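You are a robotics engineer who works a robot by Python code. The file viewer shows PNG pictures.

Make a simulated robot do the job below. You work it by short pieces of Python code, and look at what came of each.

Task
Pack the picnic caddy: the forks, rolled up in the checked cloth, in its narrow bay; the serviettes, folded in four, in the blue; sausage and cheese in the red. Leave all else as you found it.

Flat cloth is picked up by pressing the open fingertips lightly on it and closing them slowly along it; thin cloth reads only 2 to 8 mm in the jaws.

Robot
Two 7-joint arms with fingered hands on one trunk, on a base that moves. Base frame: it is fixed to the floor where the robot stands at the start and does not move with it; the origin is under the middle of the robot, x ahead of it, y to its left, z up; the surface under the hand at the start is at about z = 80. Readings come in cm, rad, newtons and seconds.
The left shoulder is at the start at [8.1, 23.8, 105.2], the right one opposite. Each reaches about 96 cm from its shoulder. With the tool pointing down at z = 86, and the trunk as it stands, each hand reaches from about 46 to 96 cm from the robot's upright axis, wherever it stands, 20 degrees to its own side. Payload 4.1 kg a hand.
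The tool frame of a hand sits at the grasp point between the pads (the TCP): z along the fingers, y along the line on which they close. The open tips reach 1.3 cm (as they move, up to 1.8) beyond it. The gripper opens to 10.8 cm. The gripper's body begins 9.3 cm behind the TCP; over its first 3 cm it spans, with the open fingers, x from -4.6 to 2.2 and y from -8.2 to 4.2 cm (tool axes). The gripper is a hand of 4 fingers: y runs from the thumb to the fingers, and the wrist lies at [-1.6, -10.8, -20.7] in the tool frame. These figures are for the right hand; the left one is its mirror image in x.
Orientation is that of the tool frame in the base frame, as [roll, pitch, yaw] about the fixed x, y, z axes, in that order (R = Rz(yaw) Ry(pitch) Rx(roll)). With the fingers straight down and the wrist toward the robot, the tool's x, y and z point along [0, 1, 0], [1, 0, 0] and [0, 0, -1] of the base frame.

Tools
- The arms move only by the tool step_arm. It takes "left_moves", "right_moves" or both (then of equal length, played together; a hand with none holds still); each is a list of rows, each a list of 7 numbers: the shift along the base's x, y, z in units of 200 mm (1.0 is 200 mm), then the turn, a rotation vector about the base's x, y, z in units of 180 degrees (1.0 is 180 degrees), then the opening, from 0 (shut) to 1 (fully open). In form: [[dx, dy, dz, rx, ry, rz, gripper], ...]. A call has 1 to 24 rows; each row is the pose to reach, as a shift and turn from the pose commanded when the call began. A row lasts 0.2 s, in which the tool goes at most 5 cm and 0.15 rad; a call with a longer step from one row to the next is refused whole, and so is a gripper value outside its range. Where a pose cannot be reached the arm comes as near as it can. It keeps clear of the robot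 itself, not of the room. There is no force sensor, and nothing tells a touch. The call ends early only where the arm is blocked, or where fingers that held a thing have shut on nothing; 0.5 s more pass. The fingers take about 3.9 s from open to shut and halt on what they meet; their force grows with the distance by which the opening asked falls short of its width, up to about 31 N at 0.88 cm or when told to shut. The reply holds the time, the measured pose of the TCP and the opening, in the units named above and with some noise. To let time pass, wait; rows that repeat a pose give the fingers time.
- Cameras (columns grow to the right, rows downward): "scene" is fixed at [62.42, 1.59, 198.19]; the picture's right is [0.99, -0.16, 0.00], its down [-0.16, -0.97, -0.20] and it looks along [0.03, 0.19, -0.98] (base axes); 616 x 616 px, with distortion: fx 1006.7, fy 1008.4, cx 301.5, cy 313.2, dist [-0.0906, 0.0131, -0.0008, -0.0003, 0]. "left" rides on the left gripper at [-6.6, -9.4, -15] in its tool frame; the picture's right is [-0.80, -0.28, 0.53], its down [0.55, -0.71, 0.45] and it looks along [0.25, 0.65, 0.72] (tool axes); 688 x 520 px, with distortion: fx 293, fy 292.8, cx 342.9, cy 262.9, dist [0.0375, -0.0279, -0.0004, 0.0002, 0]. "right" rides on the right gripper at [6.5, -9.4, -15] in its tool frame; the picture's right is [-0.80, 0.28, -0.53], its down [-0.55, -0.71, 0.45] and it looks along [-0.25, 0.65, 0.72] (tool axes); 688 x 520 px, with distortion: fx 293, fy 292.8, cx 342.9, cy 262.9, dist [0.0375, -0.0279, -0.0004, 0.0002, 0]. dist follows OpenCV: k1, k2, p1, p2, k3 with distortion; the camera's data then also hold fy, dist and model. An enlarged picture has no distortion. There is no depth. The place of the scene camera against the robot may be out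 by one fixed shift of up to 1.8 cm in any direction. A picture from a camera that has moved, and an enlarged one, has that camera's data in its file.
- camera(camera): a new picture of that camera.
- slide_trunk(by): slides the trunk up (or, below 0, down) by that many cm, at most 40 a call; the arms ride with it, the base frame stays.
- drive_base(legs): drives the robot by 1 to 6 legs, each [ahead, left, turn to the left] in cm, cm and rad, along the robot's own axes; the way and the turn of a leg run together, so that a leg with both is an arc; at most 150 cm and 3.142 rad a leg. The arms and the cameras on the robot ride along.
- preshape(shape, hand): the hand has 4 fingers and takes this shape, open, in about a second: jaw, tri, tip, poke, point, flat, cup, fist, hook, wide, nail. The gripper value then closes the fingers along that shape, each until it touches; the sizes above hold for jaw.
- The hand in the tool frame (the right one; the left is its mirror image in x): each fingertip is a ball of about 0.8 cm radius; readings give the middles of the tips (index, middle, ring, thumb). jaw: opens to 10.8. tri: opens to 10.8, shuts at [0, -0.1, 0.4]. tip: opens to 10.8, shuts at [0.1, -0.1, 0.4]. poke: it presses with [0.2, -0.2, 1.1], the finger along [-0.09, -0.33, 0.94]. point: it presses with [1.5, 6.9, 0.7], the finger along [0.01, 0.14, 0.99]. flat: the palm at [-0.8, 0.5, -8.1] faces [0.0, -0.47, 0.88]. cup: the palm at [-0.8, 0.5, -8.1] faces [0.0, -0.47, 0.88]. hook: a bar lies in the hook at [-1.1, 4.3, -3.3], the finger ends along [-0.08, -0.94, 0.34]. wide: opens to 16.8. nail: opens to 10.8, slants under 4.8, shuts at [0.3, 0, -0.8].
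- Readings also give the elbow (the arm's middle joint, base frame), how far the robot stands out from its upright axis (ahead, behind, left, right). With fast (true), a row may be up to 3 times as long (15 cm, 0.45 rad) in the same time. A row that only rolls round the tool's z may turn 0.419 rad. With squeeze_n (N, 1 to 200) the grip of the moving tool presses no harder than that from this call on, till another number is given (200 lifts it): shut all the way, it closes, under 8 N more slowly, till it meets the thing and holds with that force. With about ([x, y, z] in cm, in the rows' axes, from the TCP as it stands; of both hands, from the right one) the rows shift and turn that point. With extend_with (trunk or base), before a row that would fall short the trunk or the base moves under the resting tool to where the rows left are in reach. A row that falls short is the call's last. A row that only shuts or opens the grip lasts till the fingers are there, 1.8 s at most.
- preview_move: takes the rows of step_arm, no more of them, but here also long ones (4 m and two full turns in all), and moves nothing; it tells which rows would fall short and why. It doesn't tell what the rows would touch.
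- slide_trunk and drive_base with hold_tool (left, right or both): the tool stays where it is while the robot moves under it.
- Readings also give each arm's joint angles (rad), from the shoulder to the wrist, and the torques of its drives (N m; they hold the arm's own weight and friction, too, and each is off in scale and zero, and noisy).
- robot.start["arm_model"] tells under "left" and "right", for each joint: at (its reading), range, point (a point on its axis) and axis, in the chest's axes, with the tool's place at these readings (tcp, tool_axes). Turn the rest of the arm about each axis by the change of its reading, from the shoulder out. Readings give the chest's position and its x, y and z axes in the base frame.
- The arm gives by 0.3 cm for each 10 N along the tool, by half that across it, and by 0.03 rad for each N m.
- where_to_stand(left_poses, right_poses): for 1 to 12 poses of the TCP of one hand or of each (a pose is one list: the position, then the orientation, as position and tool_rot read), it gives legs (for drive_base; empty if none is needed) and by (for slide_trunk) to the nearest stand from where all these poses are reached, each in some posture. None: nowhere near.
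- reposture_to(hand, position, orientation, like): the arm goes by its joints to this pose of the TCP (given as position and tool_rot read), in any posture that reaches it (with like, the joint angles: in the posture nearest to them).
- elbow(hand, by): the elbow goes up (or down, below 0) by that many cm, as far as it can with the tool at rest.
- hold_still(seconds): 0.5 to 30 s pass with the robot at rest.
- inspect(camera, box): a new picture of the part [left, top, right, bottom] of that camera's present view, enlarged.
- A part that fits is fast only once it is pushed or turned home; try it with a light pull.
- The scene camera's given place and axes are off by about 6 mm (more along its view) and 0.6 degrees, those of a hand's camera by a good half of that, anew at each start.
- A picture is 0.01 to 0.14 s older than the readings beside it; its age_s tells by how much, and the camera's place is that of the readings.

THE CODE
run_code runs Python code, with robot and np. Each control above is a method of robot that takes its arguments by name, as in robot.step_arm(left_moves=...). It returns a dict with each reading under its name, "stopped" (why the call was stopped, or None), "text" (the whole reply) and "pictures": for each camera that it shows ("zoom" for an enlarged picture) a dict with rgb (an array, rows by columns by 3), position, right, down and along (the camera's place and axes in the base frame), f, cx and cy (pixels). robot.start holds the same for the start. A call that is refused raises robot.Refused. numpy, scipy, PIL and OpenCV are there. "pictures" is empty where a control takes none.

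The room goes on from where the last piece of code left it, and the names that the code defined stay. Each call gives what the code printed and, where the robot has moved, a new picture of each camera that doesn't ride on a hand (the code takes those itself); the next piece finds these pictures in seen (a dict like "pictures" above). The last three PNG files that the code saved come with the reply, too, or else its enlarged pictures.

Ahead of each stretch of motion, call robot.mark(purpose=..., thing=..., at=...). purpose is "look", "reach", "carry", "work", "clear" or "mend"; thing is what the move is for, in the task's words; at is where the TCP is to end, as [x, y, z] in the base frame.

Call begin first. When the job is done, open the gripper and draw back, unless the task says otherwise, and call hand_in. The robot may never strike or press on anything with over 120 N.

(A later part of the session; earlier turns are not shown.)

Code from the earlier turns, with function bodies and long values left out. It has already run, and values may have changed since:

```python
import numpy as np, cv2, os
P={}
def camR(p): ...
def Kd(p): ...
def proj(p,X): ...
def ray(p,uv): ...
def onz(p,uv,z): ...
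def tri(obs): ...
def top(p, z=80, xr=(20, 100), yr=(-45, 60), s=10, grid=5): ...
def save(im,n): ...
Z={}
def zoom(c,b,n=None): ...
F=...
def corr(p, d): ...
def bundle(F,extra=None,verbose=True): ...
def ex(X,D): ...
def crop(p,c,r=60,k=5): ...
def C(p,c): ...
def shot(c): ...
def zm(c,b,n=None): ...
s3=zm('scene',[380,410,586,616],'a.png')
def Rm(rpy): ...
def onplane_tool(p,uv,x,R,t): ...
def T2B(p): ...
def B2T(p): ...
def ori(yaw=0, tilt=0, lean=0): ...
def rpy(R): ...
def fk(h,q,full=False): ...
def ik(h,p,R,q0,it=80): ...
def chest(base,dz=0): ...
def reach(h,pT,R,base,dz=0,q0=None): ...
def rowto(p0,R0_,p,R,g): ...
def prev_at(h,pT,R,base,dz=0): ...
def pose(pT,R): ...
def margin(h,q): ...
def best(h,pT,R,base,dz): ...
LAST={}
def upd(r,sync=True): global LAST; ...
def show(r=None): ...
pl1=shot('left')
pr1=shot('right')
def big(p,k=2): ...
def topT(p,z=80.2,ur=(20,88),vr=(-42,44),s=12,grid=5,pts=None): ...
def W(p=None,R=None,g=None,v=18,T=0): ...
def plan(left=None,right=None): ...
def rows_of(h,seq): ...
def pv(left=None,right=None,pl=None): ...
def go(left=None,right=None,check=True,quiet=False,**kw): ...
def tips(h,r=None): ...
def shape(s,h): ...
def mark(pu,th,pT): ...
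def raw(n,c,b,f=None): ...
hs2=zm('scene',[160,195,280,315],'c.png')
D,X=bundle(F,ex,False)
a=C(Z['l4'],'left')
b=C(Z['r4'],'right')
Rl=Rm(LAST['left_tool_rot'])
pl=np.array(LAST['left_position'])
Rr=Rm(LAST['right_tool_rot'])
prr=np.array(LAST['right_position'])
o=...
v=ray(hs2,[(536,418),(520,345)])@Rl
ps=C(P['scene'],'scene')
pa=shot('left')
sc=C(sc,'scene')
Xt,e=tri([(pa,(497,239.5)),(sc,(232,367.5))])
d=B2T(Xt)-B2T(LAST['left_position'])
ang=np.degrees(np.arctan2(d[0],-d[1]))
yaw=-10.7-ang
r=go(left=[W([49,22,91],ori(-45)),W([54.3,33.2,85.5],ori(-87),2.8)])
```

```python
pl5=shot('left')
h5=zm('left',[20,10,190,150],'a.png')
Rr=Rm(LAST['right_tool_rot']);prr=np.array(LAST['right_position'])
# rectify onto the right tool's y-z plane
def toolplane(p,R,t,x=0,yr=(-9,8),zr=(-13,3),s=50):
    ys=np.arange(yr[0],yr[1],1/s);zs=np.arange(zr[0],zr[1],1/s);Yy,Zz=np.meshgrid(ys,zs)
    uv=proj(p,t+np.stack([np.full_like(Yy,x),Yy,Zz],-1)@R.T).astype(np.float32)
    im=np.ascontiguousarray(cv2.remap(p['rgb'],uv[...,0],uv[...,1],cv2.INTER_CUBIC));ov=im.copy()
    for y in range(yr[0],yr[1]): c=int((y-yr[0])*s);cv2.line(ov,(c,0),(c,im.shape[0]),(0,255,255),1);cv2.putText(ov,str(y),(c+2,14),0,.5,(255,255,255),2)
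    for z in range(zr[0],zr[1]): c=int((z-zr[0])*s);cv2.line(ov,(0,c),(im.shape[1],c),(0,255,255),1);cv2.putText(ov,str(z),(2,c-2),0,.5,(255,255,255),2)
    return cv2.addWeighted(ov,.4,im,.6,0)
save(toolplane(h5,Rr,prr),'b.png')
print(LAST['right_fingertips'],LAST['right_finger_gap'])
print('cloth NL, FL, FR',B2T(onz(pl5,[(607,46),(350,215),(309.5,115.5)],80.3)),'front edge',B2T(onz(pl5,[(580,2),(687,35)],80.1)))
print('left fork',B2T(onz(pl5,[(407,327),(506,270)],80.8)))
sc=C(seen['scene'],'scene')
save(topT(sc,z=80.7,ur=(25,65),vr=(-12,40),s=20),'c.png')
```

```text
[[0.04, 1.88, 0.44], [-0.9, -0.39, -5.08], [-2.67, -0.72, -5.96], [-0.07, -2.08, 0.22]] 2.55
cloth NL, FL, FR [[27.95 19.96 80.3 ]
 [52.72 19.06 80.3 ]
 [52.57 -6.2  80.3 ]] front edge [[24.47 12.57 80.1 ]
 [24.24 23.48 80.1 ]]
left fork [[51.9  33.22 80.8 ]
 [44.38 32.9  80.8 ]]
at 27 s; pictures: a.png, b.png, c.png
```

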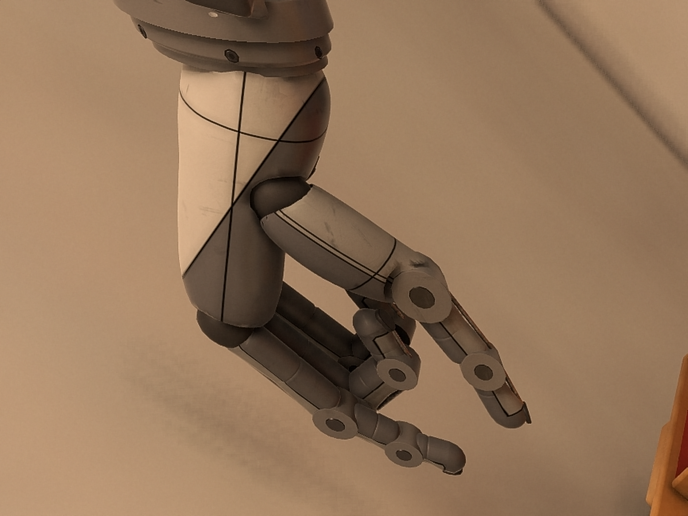

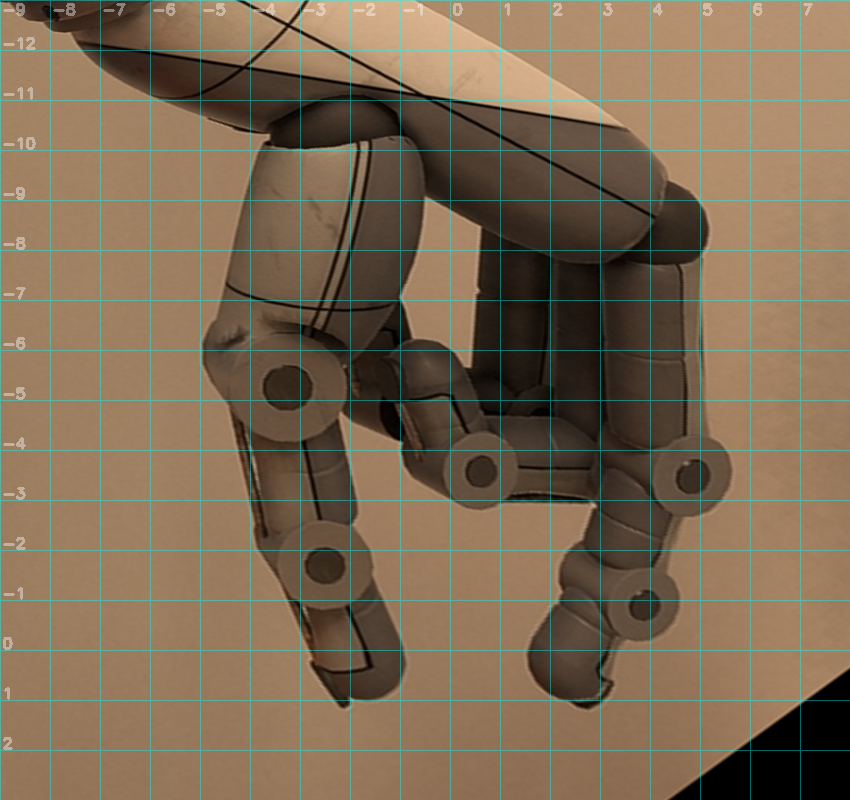

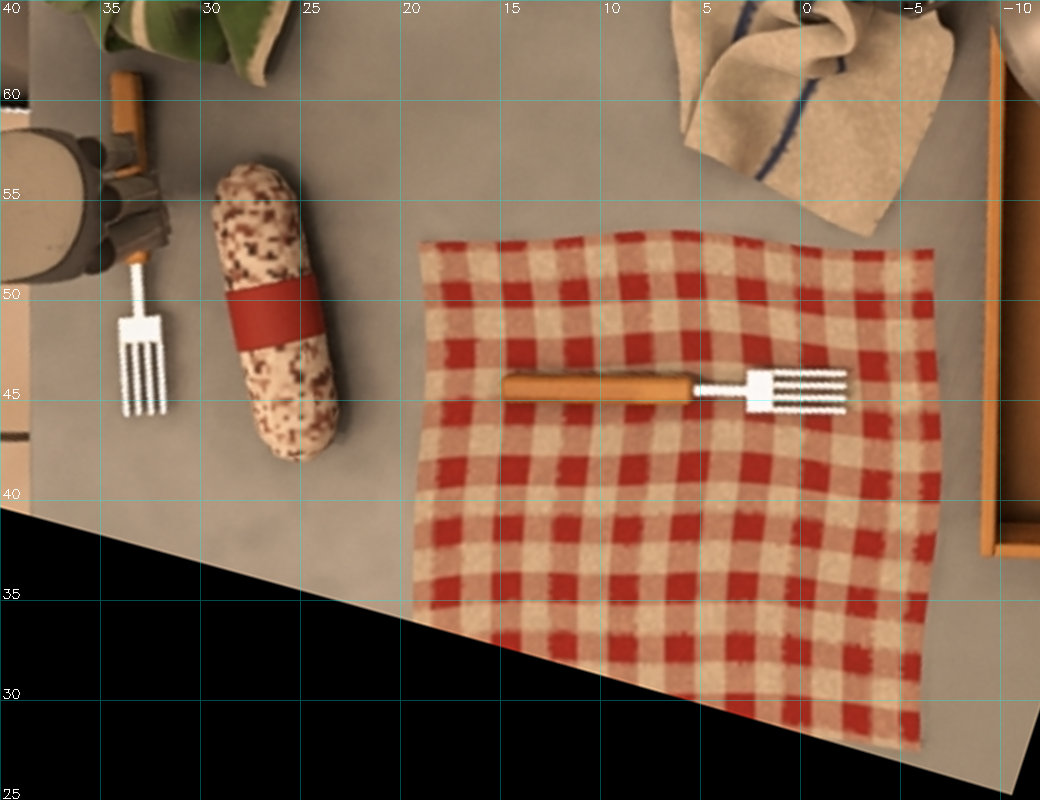

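```python
def repose(p,c='scene'):
    q=dict(p);ref=C(P[c],c)
    for k in ('position','right','down','along'): q[k]=ref[k]
    return q
s3=repose(s3)
b=C(Z['r4'],'right')
save(np.vstack([topT(s3,z=81.0,ur=(73,86),vr=(-26,-5),s=40,grid=1),topT(b,z=80.7,ur=(73,86),vr=(-26,-5),s=40,grid=1)]),'a.png')
save(np.vstack([topT(s3,z=86.35,ur=(71,80),vr=(-26,-5),s=40,grid=1),topT(b,z=86.35,ur=(71,80),vr=(-26,-5),s=40,grid=1)]),'b.png')
```

```text
at 27 s; pictures: a.png, b.png
```

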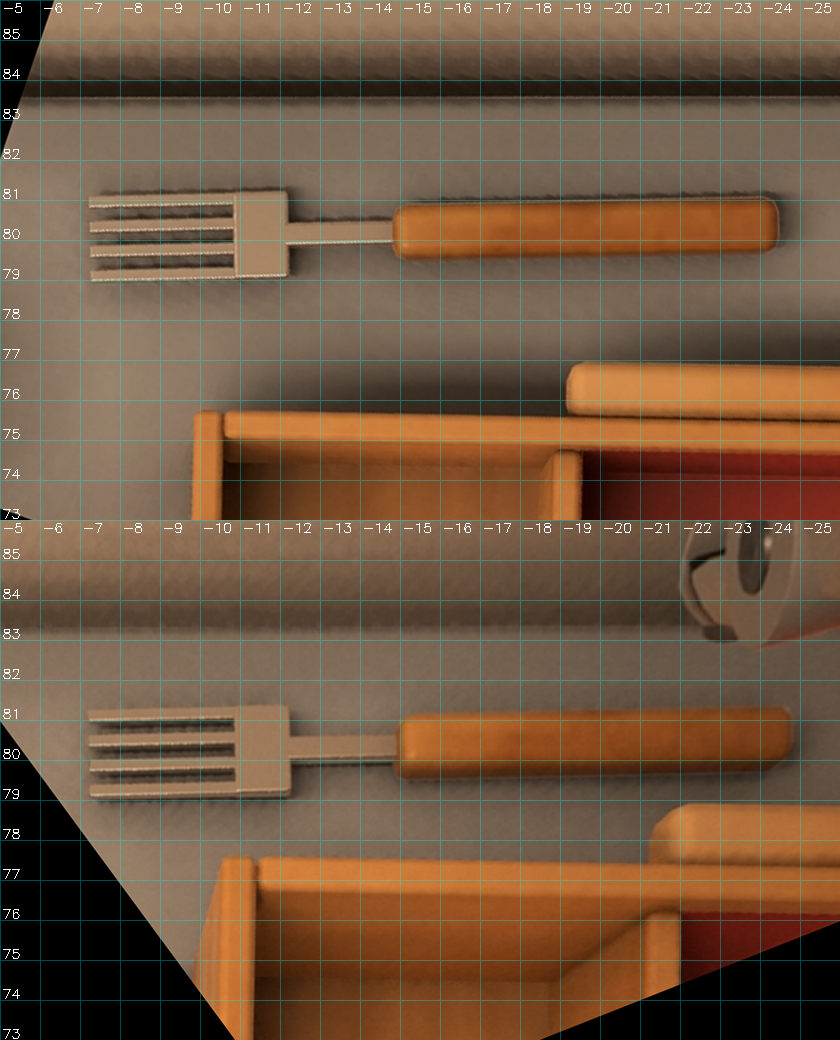

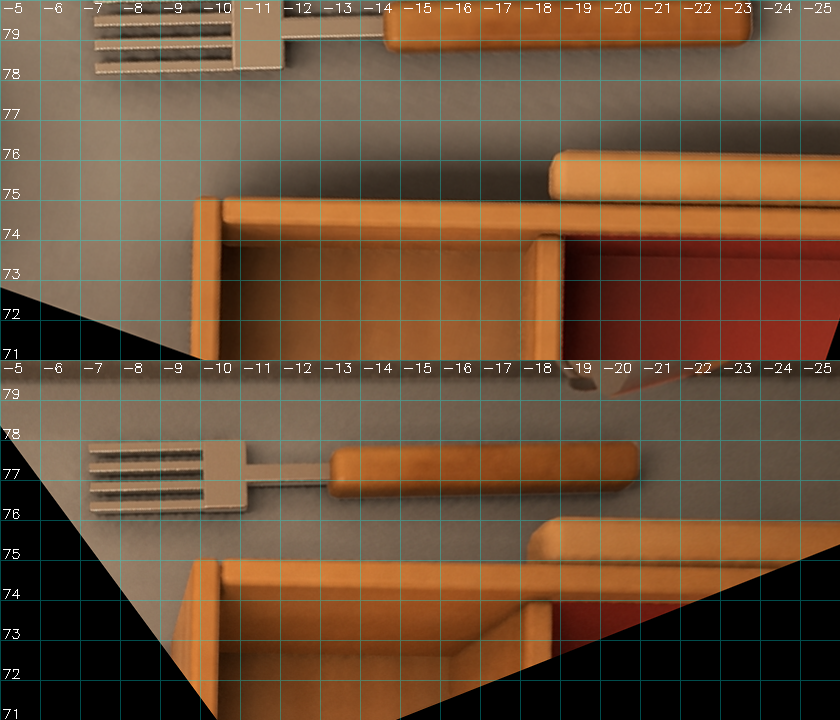

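```python
mark('reach','forks',[80.2,-16.2,81.4])
t0=np.array(LAST['right_joint torques'])
r=go(right=[W([79.8,-16.1,89],ori(0,6,3),2.3,v=8),W([80.15,-16.2,84],ori(0,5,3),v=5)])
print(np.array(r['right_joint torques'])-t0,tips('right'),r['right_fingertips'])
b=zm('right',[220,200,500,410],'a.png')
```

```text
right N 10 t 29.8 T [ 80.37 -16.19  83.89] err [ 0.22  0.01 -0.11] rerr [-0.1 -0.2  0.1] gap 2.43 q [ 1.23  0.37 -0.98  0.28 -2.09  0.62 -2.94]
[ 1.33  0.19 -6.93  1.84  0.62 -0.19 -0.05] [[ 82.22 -16.12  83.73]
 [ 79.53 -16.82  88.96]
 [ 79.12 -18.54  89.9 ]
 [ 78.37 -16.24  83.48]] [[0.07, 1.83, 0.32], [-0.9, -0.39, -5.08], [-2.67, -0.72, -5.96], [-0.02, -2.03, 0.23]]
at 30 s; pictures: scene, a.png
```

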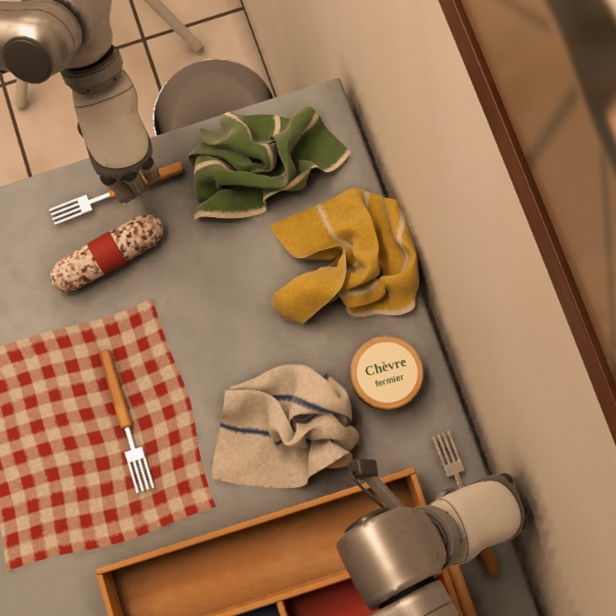

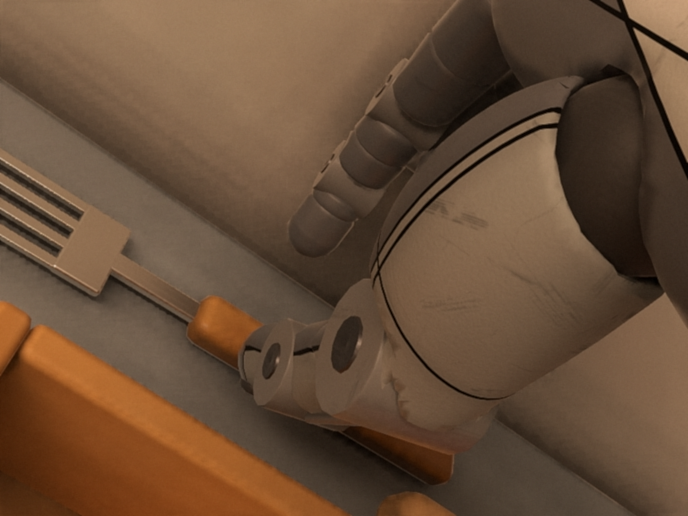

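```python
upd(LAST)
print(pv(right=[W([80.25,-16.2,81.45],ori(0,5,3),v=4),W([80.1,-16.2,81.38],ori(0,3,3))]))
print(LAST['chest position'],LAST['right_elbow'])
```

```text
(False, 5, 'right hand would fall short: row 3, 4, 5 (row 3: joint 7 at its end (1 is at the shoulder); short by 0.8 cm and 0.0 rad; another posture of the arm reaches the last pose; with extend_with the robot looks for a place from which the rows are in reach)\nright fingertips at the last pose, as now bent (base frame): [[83.3, -2.3, 81.2], [80.9, -3.4, 86.6], [80.8, -5.2, 87.6], [79.5, -3.1, 81.1]]')
[-9.66, 1.3, 122.84] [39.6, -17.4, 113.5]
at 30 s; pictures: scene
```

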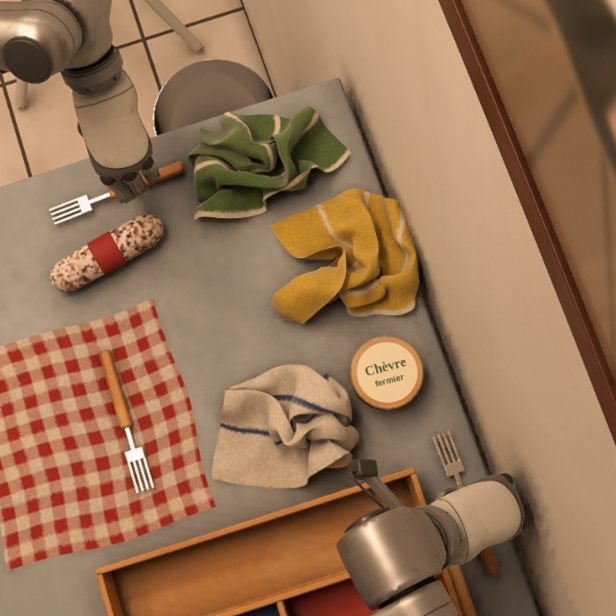

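```python
r=robot.slide_trunk(by=-2.1);upd(r);show();print(tips('right'),r['right_joint torques'])
print(pv(right=[W([80.2,-16.2,81.42],ori(0,4,3),v=2)]))
b=zm('right',[220,200,500,410],'a.png')
```

```text
t 30.7 stopped None base [-10.26, 1.27, 0.178] chest z 120.78
left T [54.3  33.23 83.44] rot [3.136, -0.005, 0.215] gap 2.81 q [ 0.74  0.92 -0.65  1.5   1.7  -1.31 -1.06] elbow [ 22.  53. 106.]
right T [ 80.36 -16.19  81.88] rot [3.051, 0.056, 1.742] gap 2.43 q [ 1.23  0.37 -1.    0.28 -2.07  0.62 -2.94] elbow [ 36. -24. 111.]
[[ 82.21 -16.12  81.72]
 [ 79.52 -16.81  86.95]
 [ 79.11 -18.53  87.89]
 [ 78.36 -16.24  81.47]] [36.82, 12.85, 8.81, -0.45, 1.48, -1.11, -0.16]
(True, 3, 'every row is in reach\nright fingertips at the last pose, as now bent (base frame): [[83.4, -2.3, 81.1], [80.9, -3.4, 86.5], [80.8, -5.2, 87.5], [79.6, -3.1, 81.0]]')
at 31 s; pictures: scene, a.png
```

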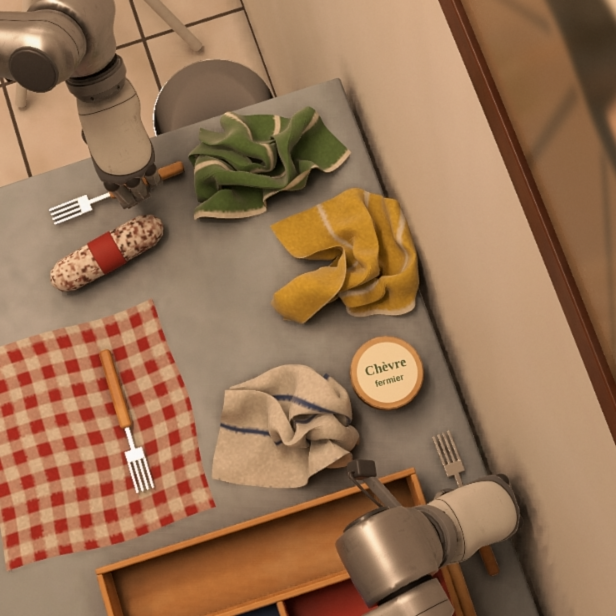

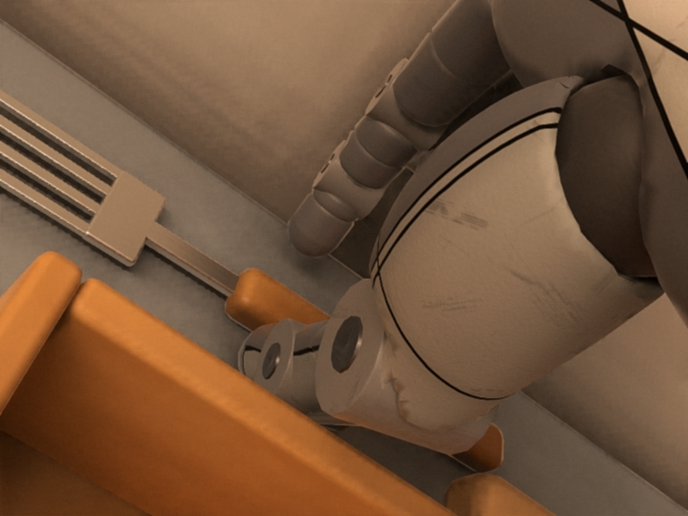

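```python
mark('reach','forks',[80.2,-16.2,81.35])
r=go(right=[W([80.22,-16.2,81.35],ori(0,3,3),v=3)],left=[W([54.3,33.3,81.33],ori(-87.4),2.4,v=4)])
print(tips('right'),r['right_joint torques'])
r=go(right=[W(g=0)],left=[W(g=0)],squeeze_n=12)
print(r['right_fingertips'],r['left_fingertips'])
mark('carry','forks',[43.6,5.2,82.6])
r=go(right=[W([80.1,-16.2,84],ori(0,4,3),v=5),W([79.7,-16,89.5],ori(0,5,3),v=8)],left=[W([54.3,33.3,84],v=5),W([54,33,88],v=8)])
pr6=shot('right');pl6=shot('left')
save(np.hstack([pl6['rgb'],pr6['rgb']]),'a.png')
```

```text
left N 4 t 32.3 T [54.33 33.29 81.28] err [ 0.03 -0.01 -0.05] rerr [-0.2  0.3  0. ] gap 2.36 q [ 0.73  0.9  -0.67  1.46  1.69 -1.3  -1.09]
right N 4 t 32.3 T [ 80.04 -16.16  81.52] err [-0.18  0.04  0.17] rerr [ 0.1 -0.4 -0.3] gap 2.39 q [ 1.24  0.35 -0.98  0.23 -2.05  0.64 -2.98]
[[ 81.89 -16.12  81.31]
 [ 79.35 -16.8   86.61]
 [ 78.96 -18.52  87.55]
 [ 78.2  -16.23  81.07]] [36.58, 13.94, 7.56, 0.59, 1.42, -0.67, -0.3]
left N 6 t 34.2 T [54.3  33.3  81.34] err [-0.    0.    0.01] rerr [-0.2  0.2  0. ] gap 1.41 q [ 0.73  0.89 -0.67  1.45  1.69 -1.3  -1.1 ]
right N 6 t 34.2 T [ 80.09 -16.12  81.91] err [-0.13  0.08  0.56] rerr [ 0.1 -0.8 -0.2] gap 1.12 q [ 1.24  0.35 -0.98  0.23 -2.05  0.63 -2.98]
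[[0.1, 0.83, 0.36], [-0.93, -0.32, -6.08], [-2.8, -0.6, -6.92], [0.19, -0.63, 0.1]] [[-0.13, 1.2, 0.45], [0.92, -0.21, -6.33], [2.69, -0.52, -7.11], [0.08, -1.34, 0.19]]
left N 8 t 37.0 T [54.01 32.96 87.96] err [ 0.01 -0.04 -0.04] rerr [-0.2  0.3  0. ] gap 1.37 q [ 0.77  0.96 -0.62  1.56  1.73 -1.36 -0.99]
right N 8 t 37.0 T [ 79.27 -16.07  89.67] err [-0.43 -0.07  0.17] rerr [ 0.  -0.3  0.1] gap 1.1 q [ 1.28  0.56 -1.09  0.66 -2.13  0.81 -2.69]
at 37 s; pictures: scene, a.png
```

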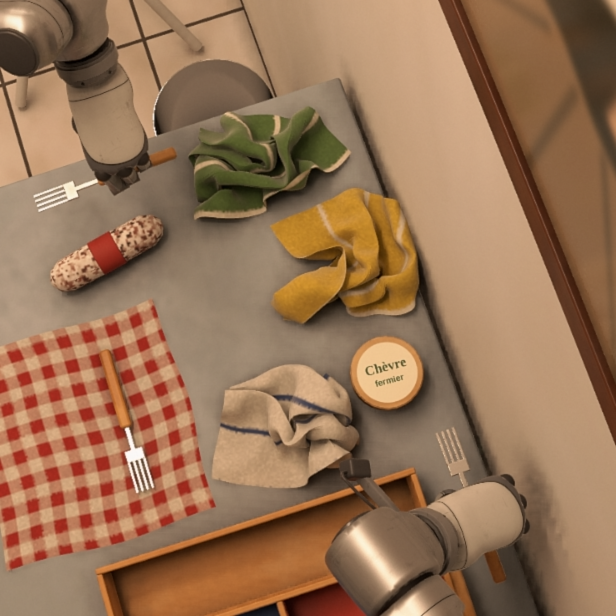

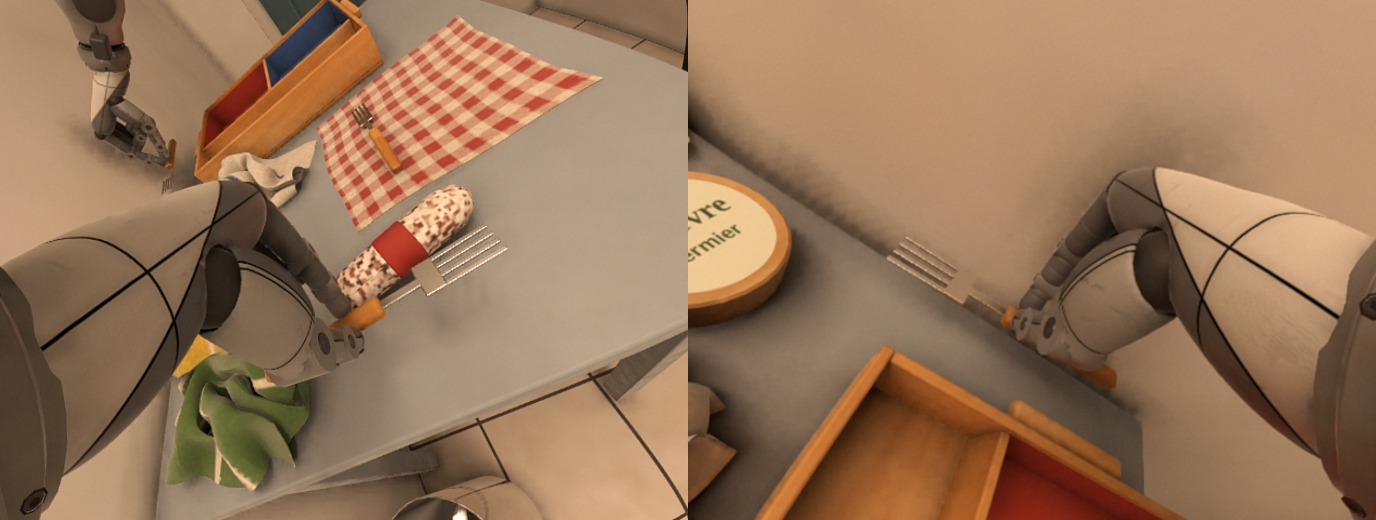

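```python
upd(LAST)
a=zm('left',[130,110,230,200],'a.png')
sc=C(seen['scene'],'scene')
def fork_dir(h,ph,uvh,uvs):
    Xt,e=tri([(ph,uvh),(sc,uvs)]);d=B2T(Xt)-B2T(LAST[h+'_position']);print(h,'tines',B2T(Xt),e,'from TCP',d);return d
dR=fork_dir('right',pr6,(897-688,247),(445,429))
dL=fork_dir('left',pl6,(497,237),(36,202))
Xb,e=tri([(pr6,(1115-688,378)),(sc,(500,580))]);print('right butt',B2T(Xb)-B2T(LAST['right_position']),e)
print(pv(right=[W([70,-8,91],ori(0,3,3)),W([50,3,87],ori(0,3,3)),W([43.5,5.2,83],ori(0,3,3))]))
```

```text
right tines [79.56 -7.13 88.03] [0.05, 0.05] from TCP [ 0.3   8.95 -1.64]
left tines [44.01 32.61 87.39] [0.03, 0.03] from TCP [-10.01  -0.34  -0.57]
right butt [ 0.14 -7.95 -0.1 ] [0.07, 0.07]
(True, 14, 'every row is in reach\nright fingertips at the last pose, as now bent (base frame): [[42.6, 12.7, 82.9], [41.5, 11.7, 89.4], [41.4, 10.0, 90.2], [41.4, 12.5, 82.9]]')
at 37 s; pictures: scene, a.png
```

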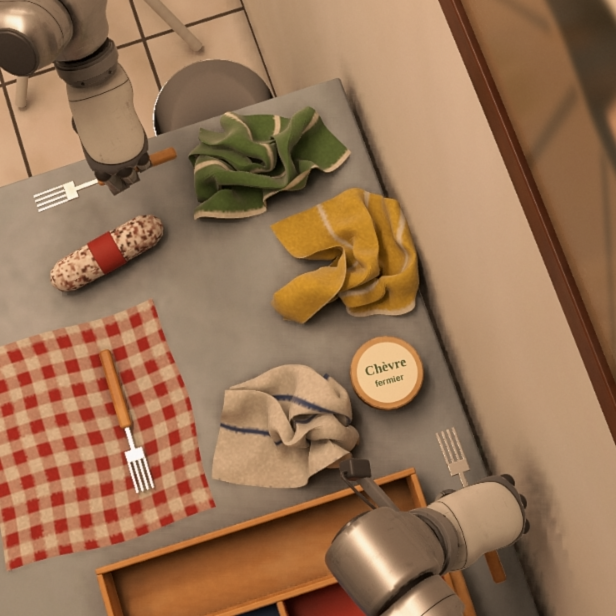

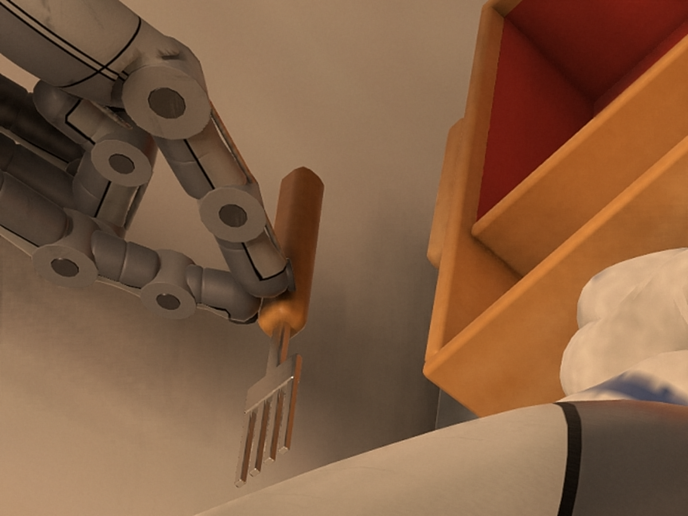

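```python
mark('carry','forks',[43.6,5.9,82.6])
r=go(right=[W([72,-11,90.8],ori(0,4,2),v=14),W([52,1.5,89.5],ori(0,3,0),v=18),W([43.6,5.9,84.3],ori(0.5,3,-1),v=12),W([43.6,5.9,82.6],v=4)])
save(big(shot('right')),'a.png')
save(topT(shot('scene'),z=80.9,ur=(25,65),vr=(-12,40),s=20),'b.png')
```

```text
right N 18 t 41.9 T [43.54  5.92 82.67] err [-0.06  0.02  0.07] rerr [ 0.1 -0.2 -0.5] gap 1.04 q [ 1.15  0.5  -1.32  1.9  -2.64  1.56 -1.51]
at 42 s; pictures: scene, a.png, b.png
```

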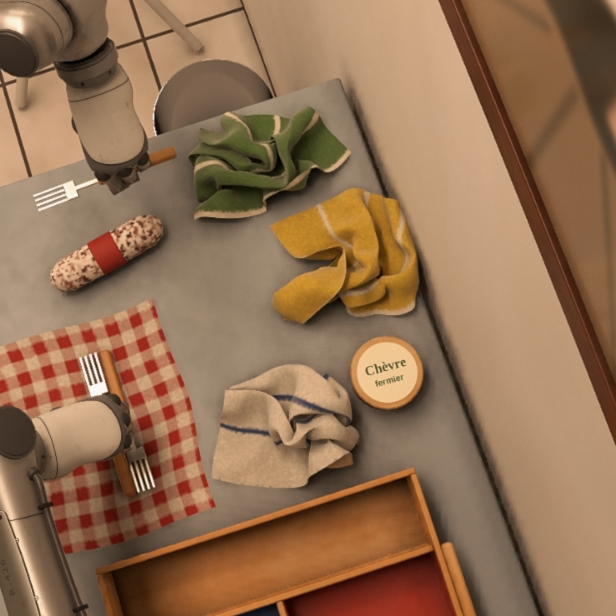

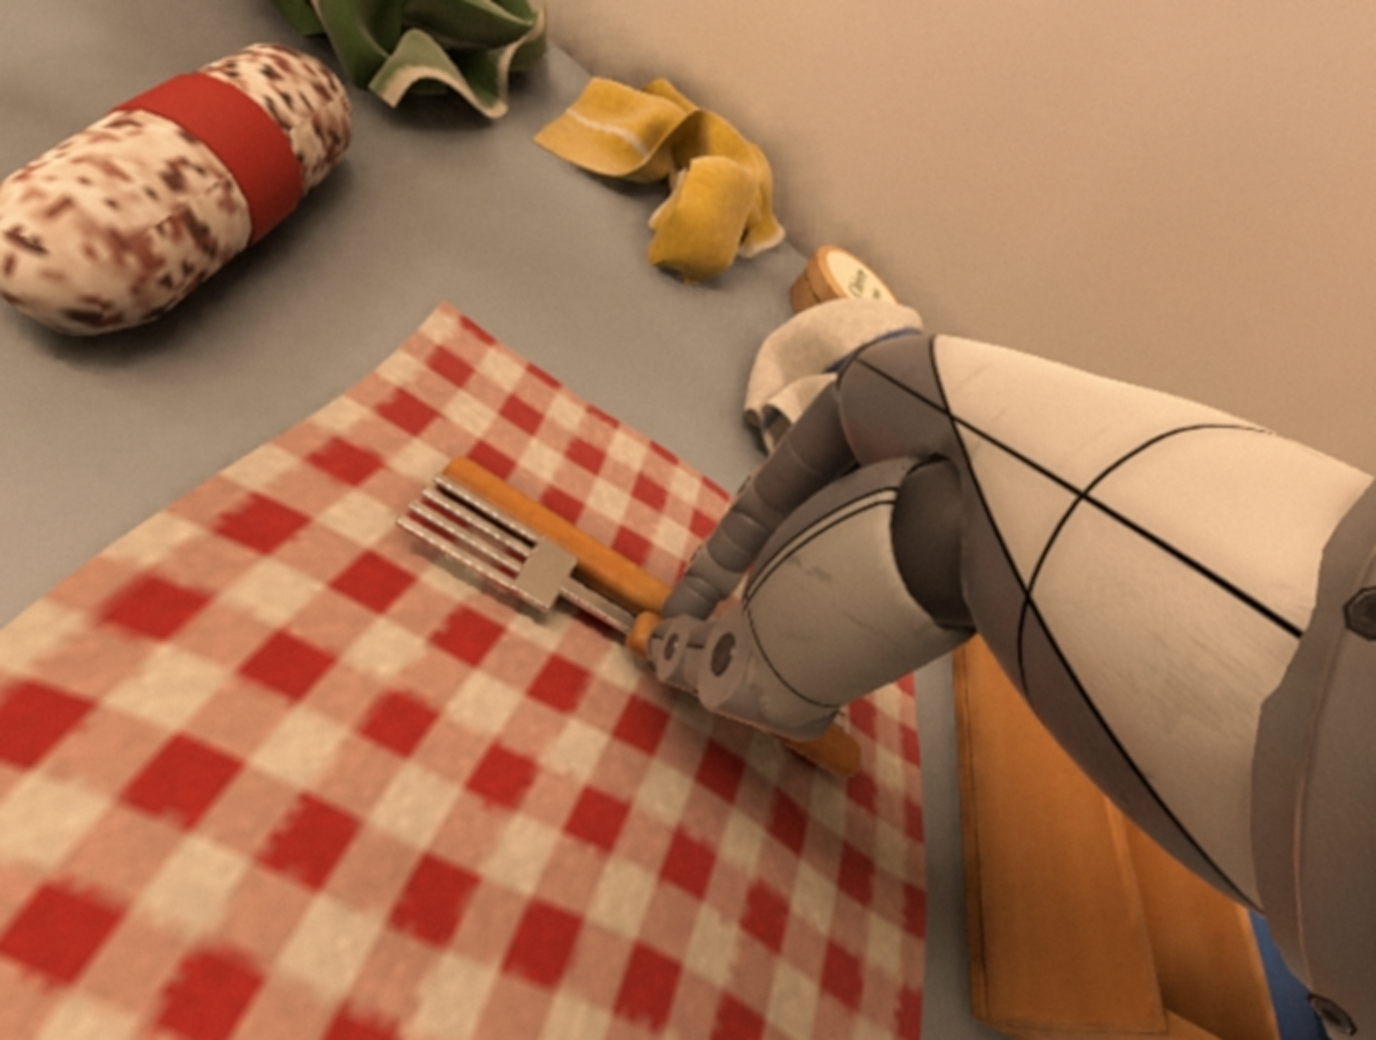

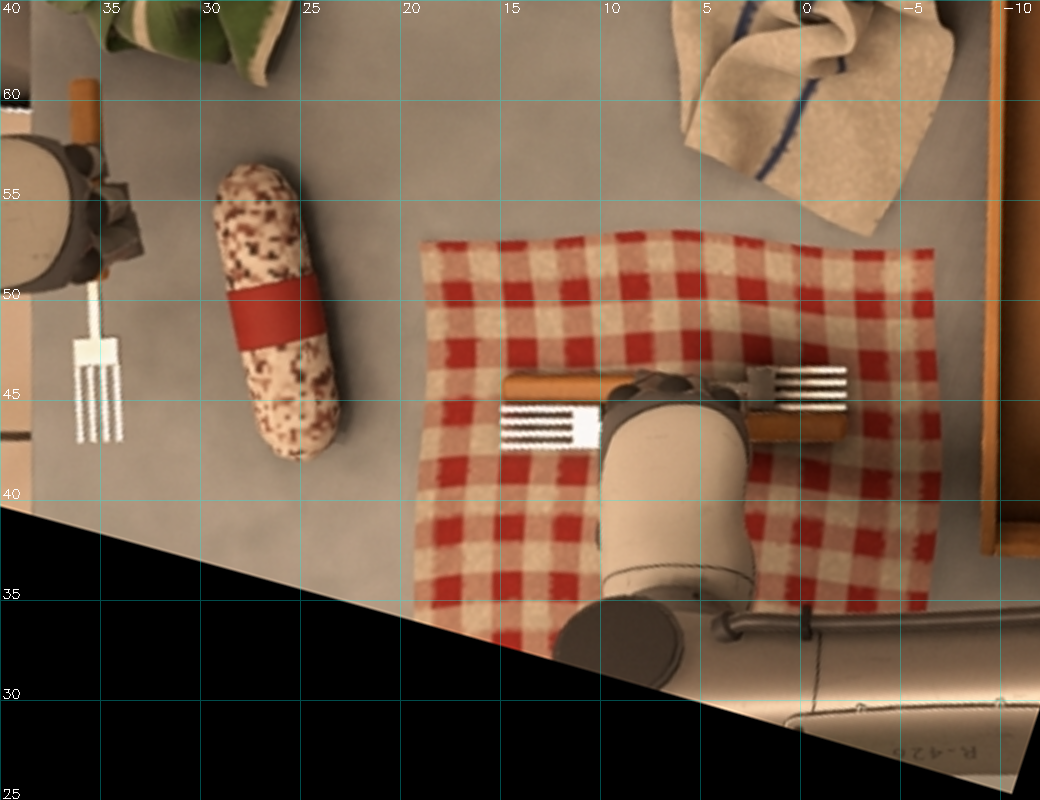

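```python
mark('clear','forks',[49,-13,92])
r=go(right=[W(g=2.0)],quiet=True)
r=go(right=[W([43.7,5.2,86],v=10),W([47,-5,91],ori(),3),W([49,-13,92])])
mark('carry','forks',[44.7,7.6,82.9])
r=go(left=[W([49,20,89],ori(-40)),W([44.75,7.6,85],ori(0.6)),W([44.75,7.6,82.85],v=4)])
save(big(shot('left')),'a.png');save(big(shot('right')),'b.png')
```

```text
right N 9 t 46.2 T [ 48.95 -13.06  92.04] err [-0.05 -0.06  0.04] rerr [ 0.3 -0.3 -0.5] gap 2.94 q [ 1.17  1.04 -1.18  2.01 -2.31  1.31 -1.82]
left N 18 t 51.1 T [44.75  7.61 82.87] err [0.   0.01 0.02] rerr [-0.   0.3 -0.1] gap 1.5 q [ 0.56  0.41 -1.    2.07  0.1  -1.72  1.21]
at 51 s; pictures: scene, a.png, b.png
```

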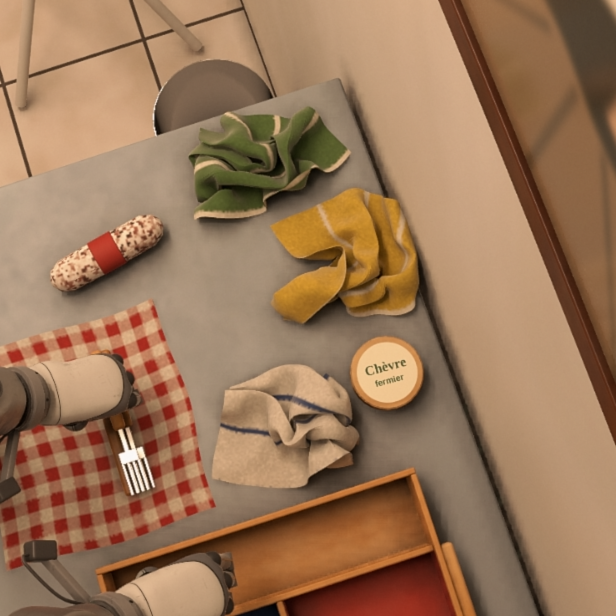

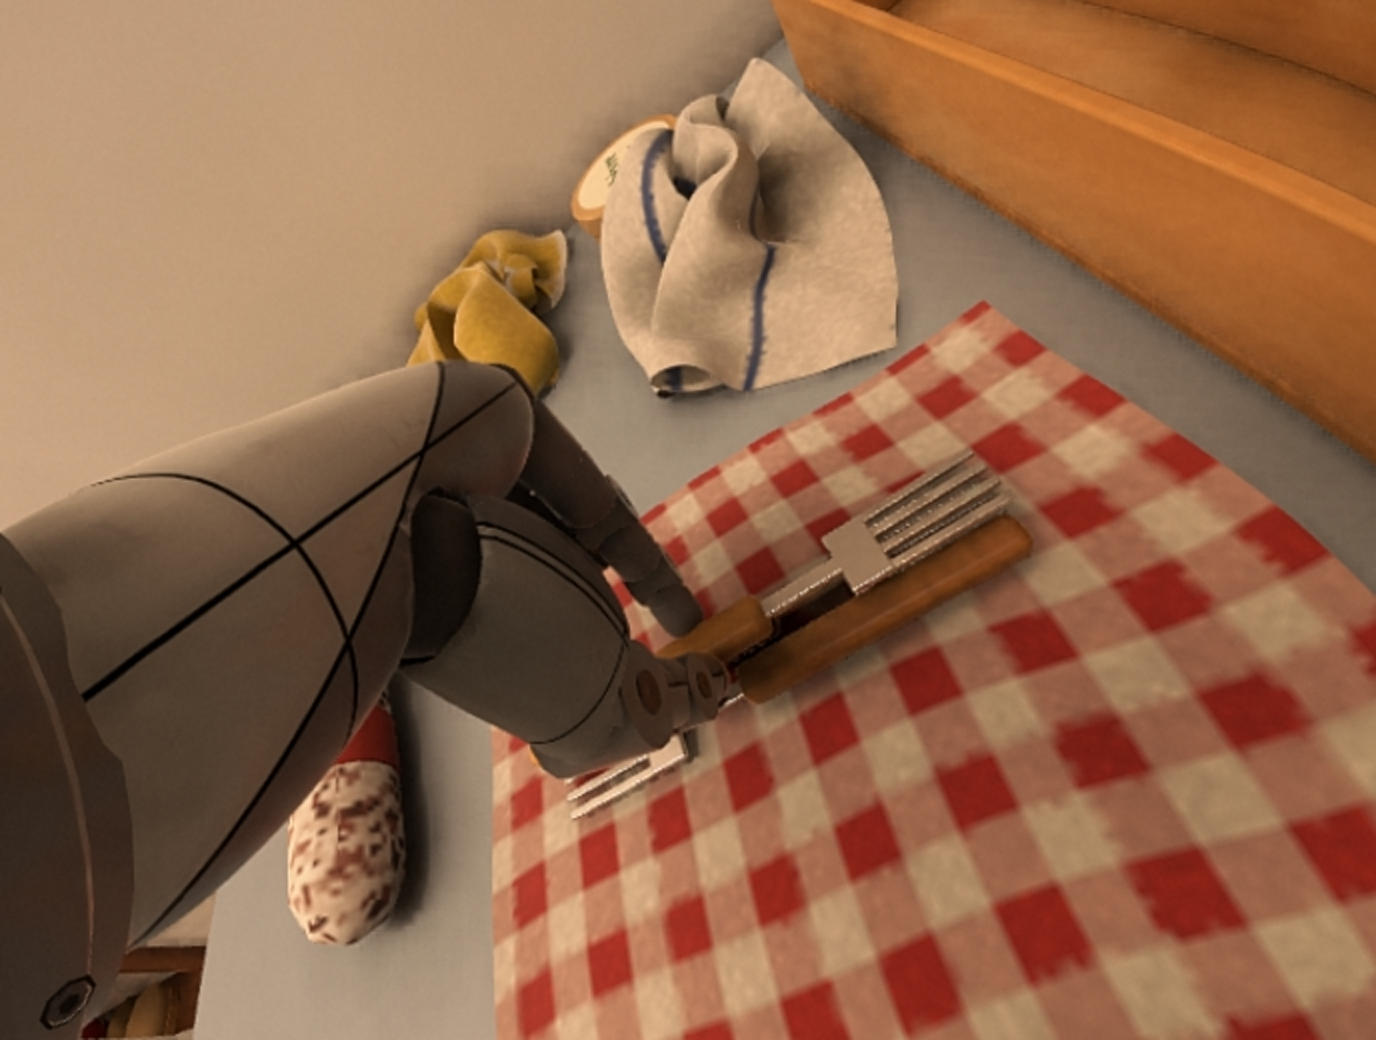

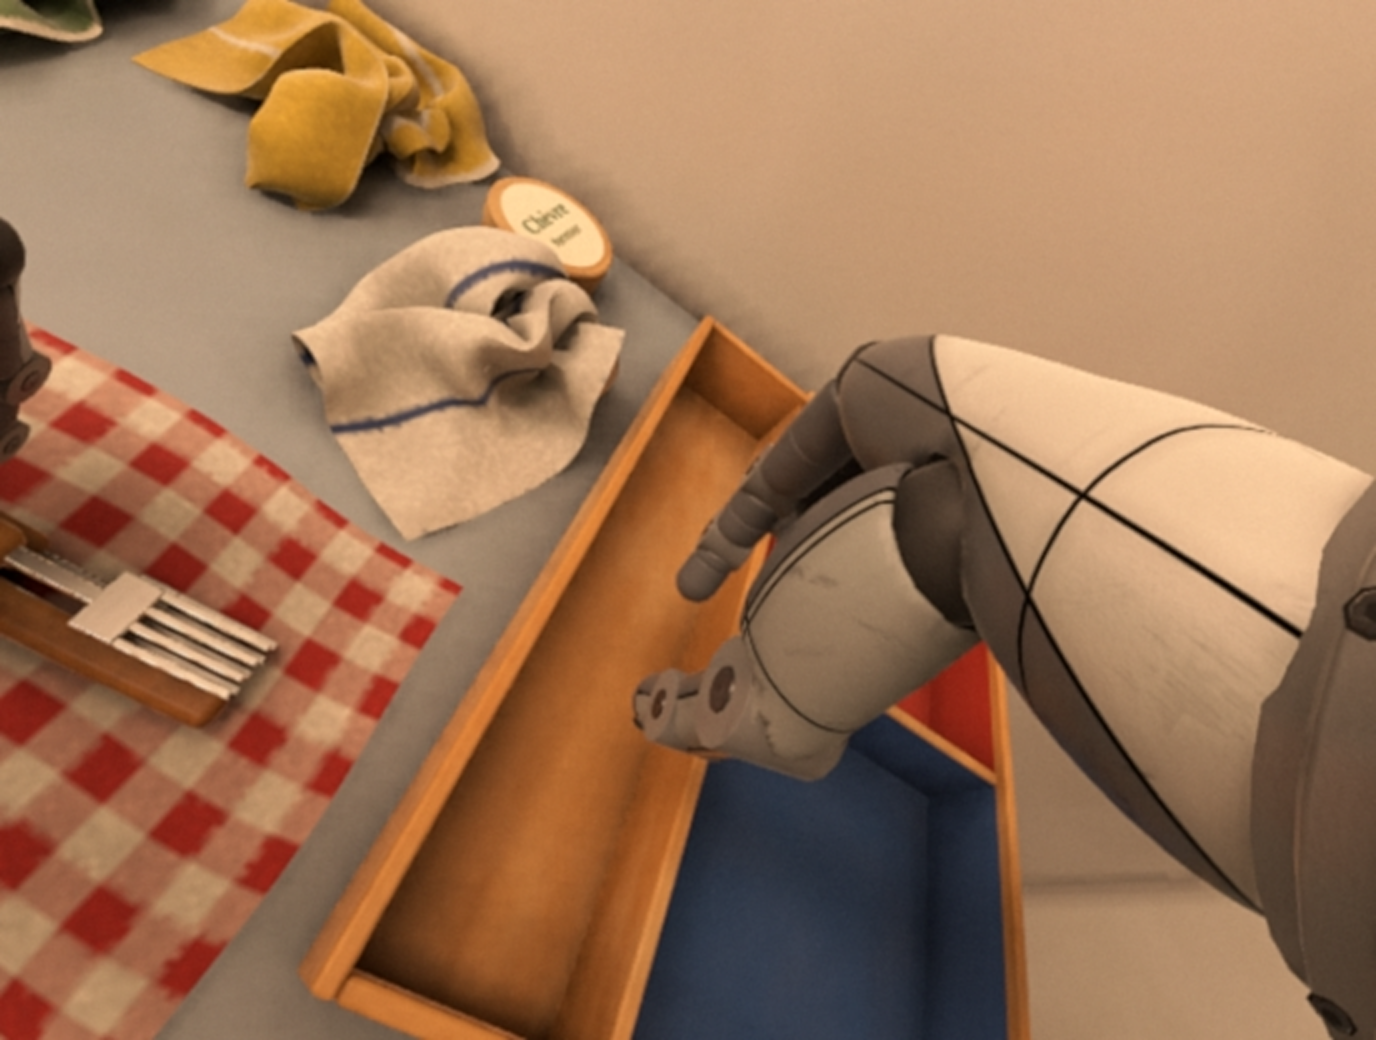

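```python
def both(f): return dict(left=f('left'),right=f('right'))
VV={'left':16.3,'right':-3.6}
print(pv(**both(lambda h:[W([49.7,VV[h],88],ori()),W([49.7,VV[h],81.3]),W([47,VV[h],85],ori(0,15)),W([42,VV[h],84],ori(0,30)),W([36,VV[h],86],ori(0,10)),W([30,VV[h],81.3],ori(0,0)),W([38,VV[h],90],ori(0,-10)),W([50,VV[h],84],ori(0,-20))]))[2][:700])
mark('clear','forks',[49.9,16.3,84])
r=go(left=[W(g=2.4)],quiet=True)
mark('reach','checked cloth',[49.9,16.3,83])
r=go(left=[W([44.9,8,85.2],v=8),W([48.5,14.5,86],ori(),3),W([49.9,16.3,83],v=10)],right=[W(),W([49.5,-4.5,89],ori(),3),W([49.5,-3.6,83],v=10)])
for h in VV: print(tips(h),r[h+'_fingertips'])
save(big(shot('left')),'a.png');save(big(shot('right')),'b.png')
```

```text
every row is in reach
left fingertips at the last pose, as now bent (base frame): [[47.5, 24.6, 83.2], [48.4, 25.7, 90.0], [48.1, 27.5, 90.8], [45.3, 24.3, 84.3]]
right fingertips at the last pose, as now bent (base frame): [[51.8, 5.2, 82.9], [51.3, 4.1, 89.0], [51.5, 2.4, 90.0], [47.6, 4.4, 84.5]]
left N 9 t 56.1 T [49.95 16.32 82.95] err [ 0.05  0.02 -0.05] rerr [0.1 0.3 0. ] gap 3.08 q [ 0.55  0.58 -0.86  2.03  0.24 -1.55  1.09]
right N 9 t 56.1 T [49.46 -3.64 83.07] err [-0.04 -0.04  0.07] rerr [ 0.3 -0.3 -0.5] gap 2.96 q [ 1.12  0.73 -1.26  1.84 -2.52  1.35 -1.7 ]
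[[52.17 16.25 82.59]
 [49.57 17.26 88.05]
 [49.15 19.08 88.97]
 [47.52 16.43 82.65]] [[-0.07, 2.22, 0.35], [0.95, -0.41, -5.1], [2.77, -0.83, -6.01], [0.11, -2.43, 0.31]]
[[51.63 -3.72 82.76]
 [48.96 -4.68 88.27]
 [48.62 -6.31 89.05]
 [47.13 -3.6  82.76]] [[-0.06, 2.17, 0.32], [-1.02, -0.46, -5.21], [-2.65, -0.78, -6.0], [0.02, -2.33, 0.3]]
at 56 s; pictures: scene, a.png, b.png
```

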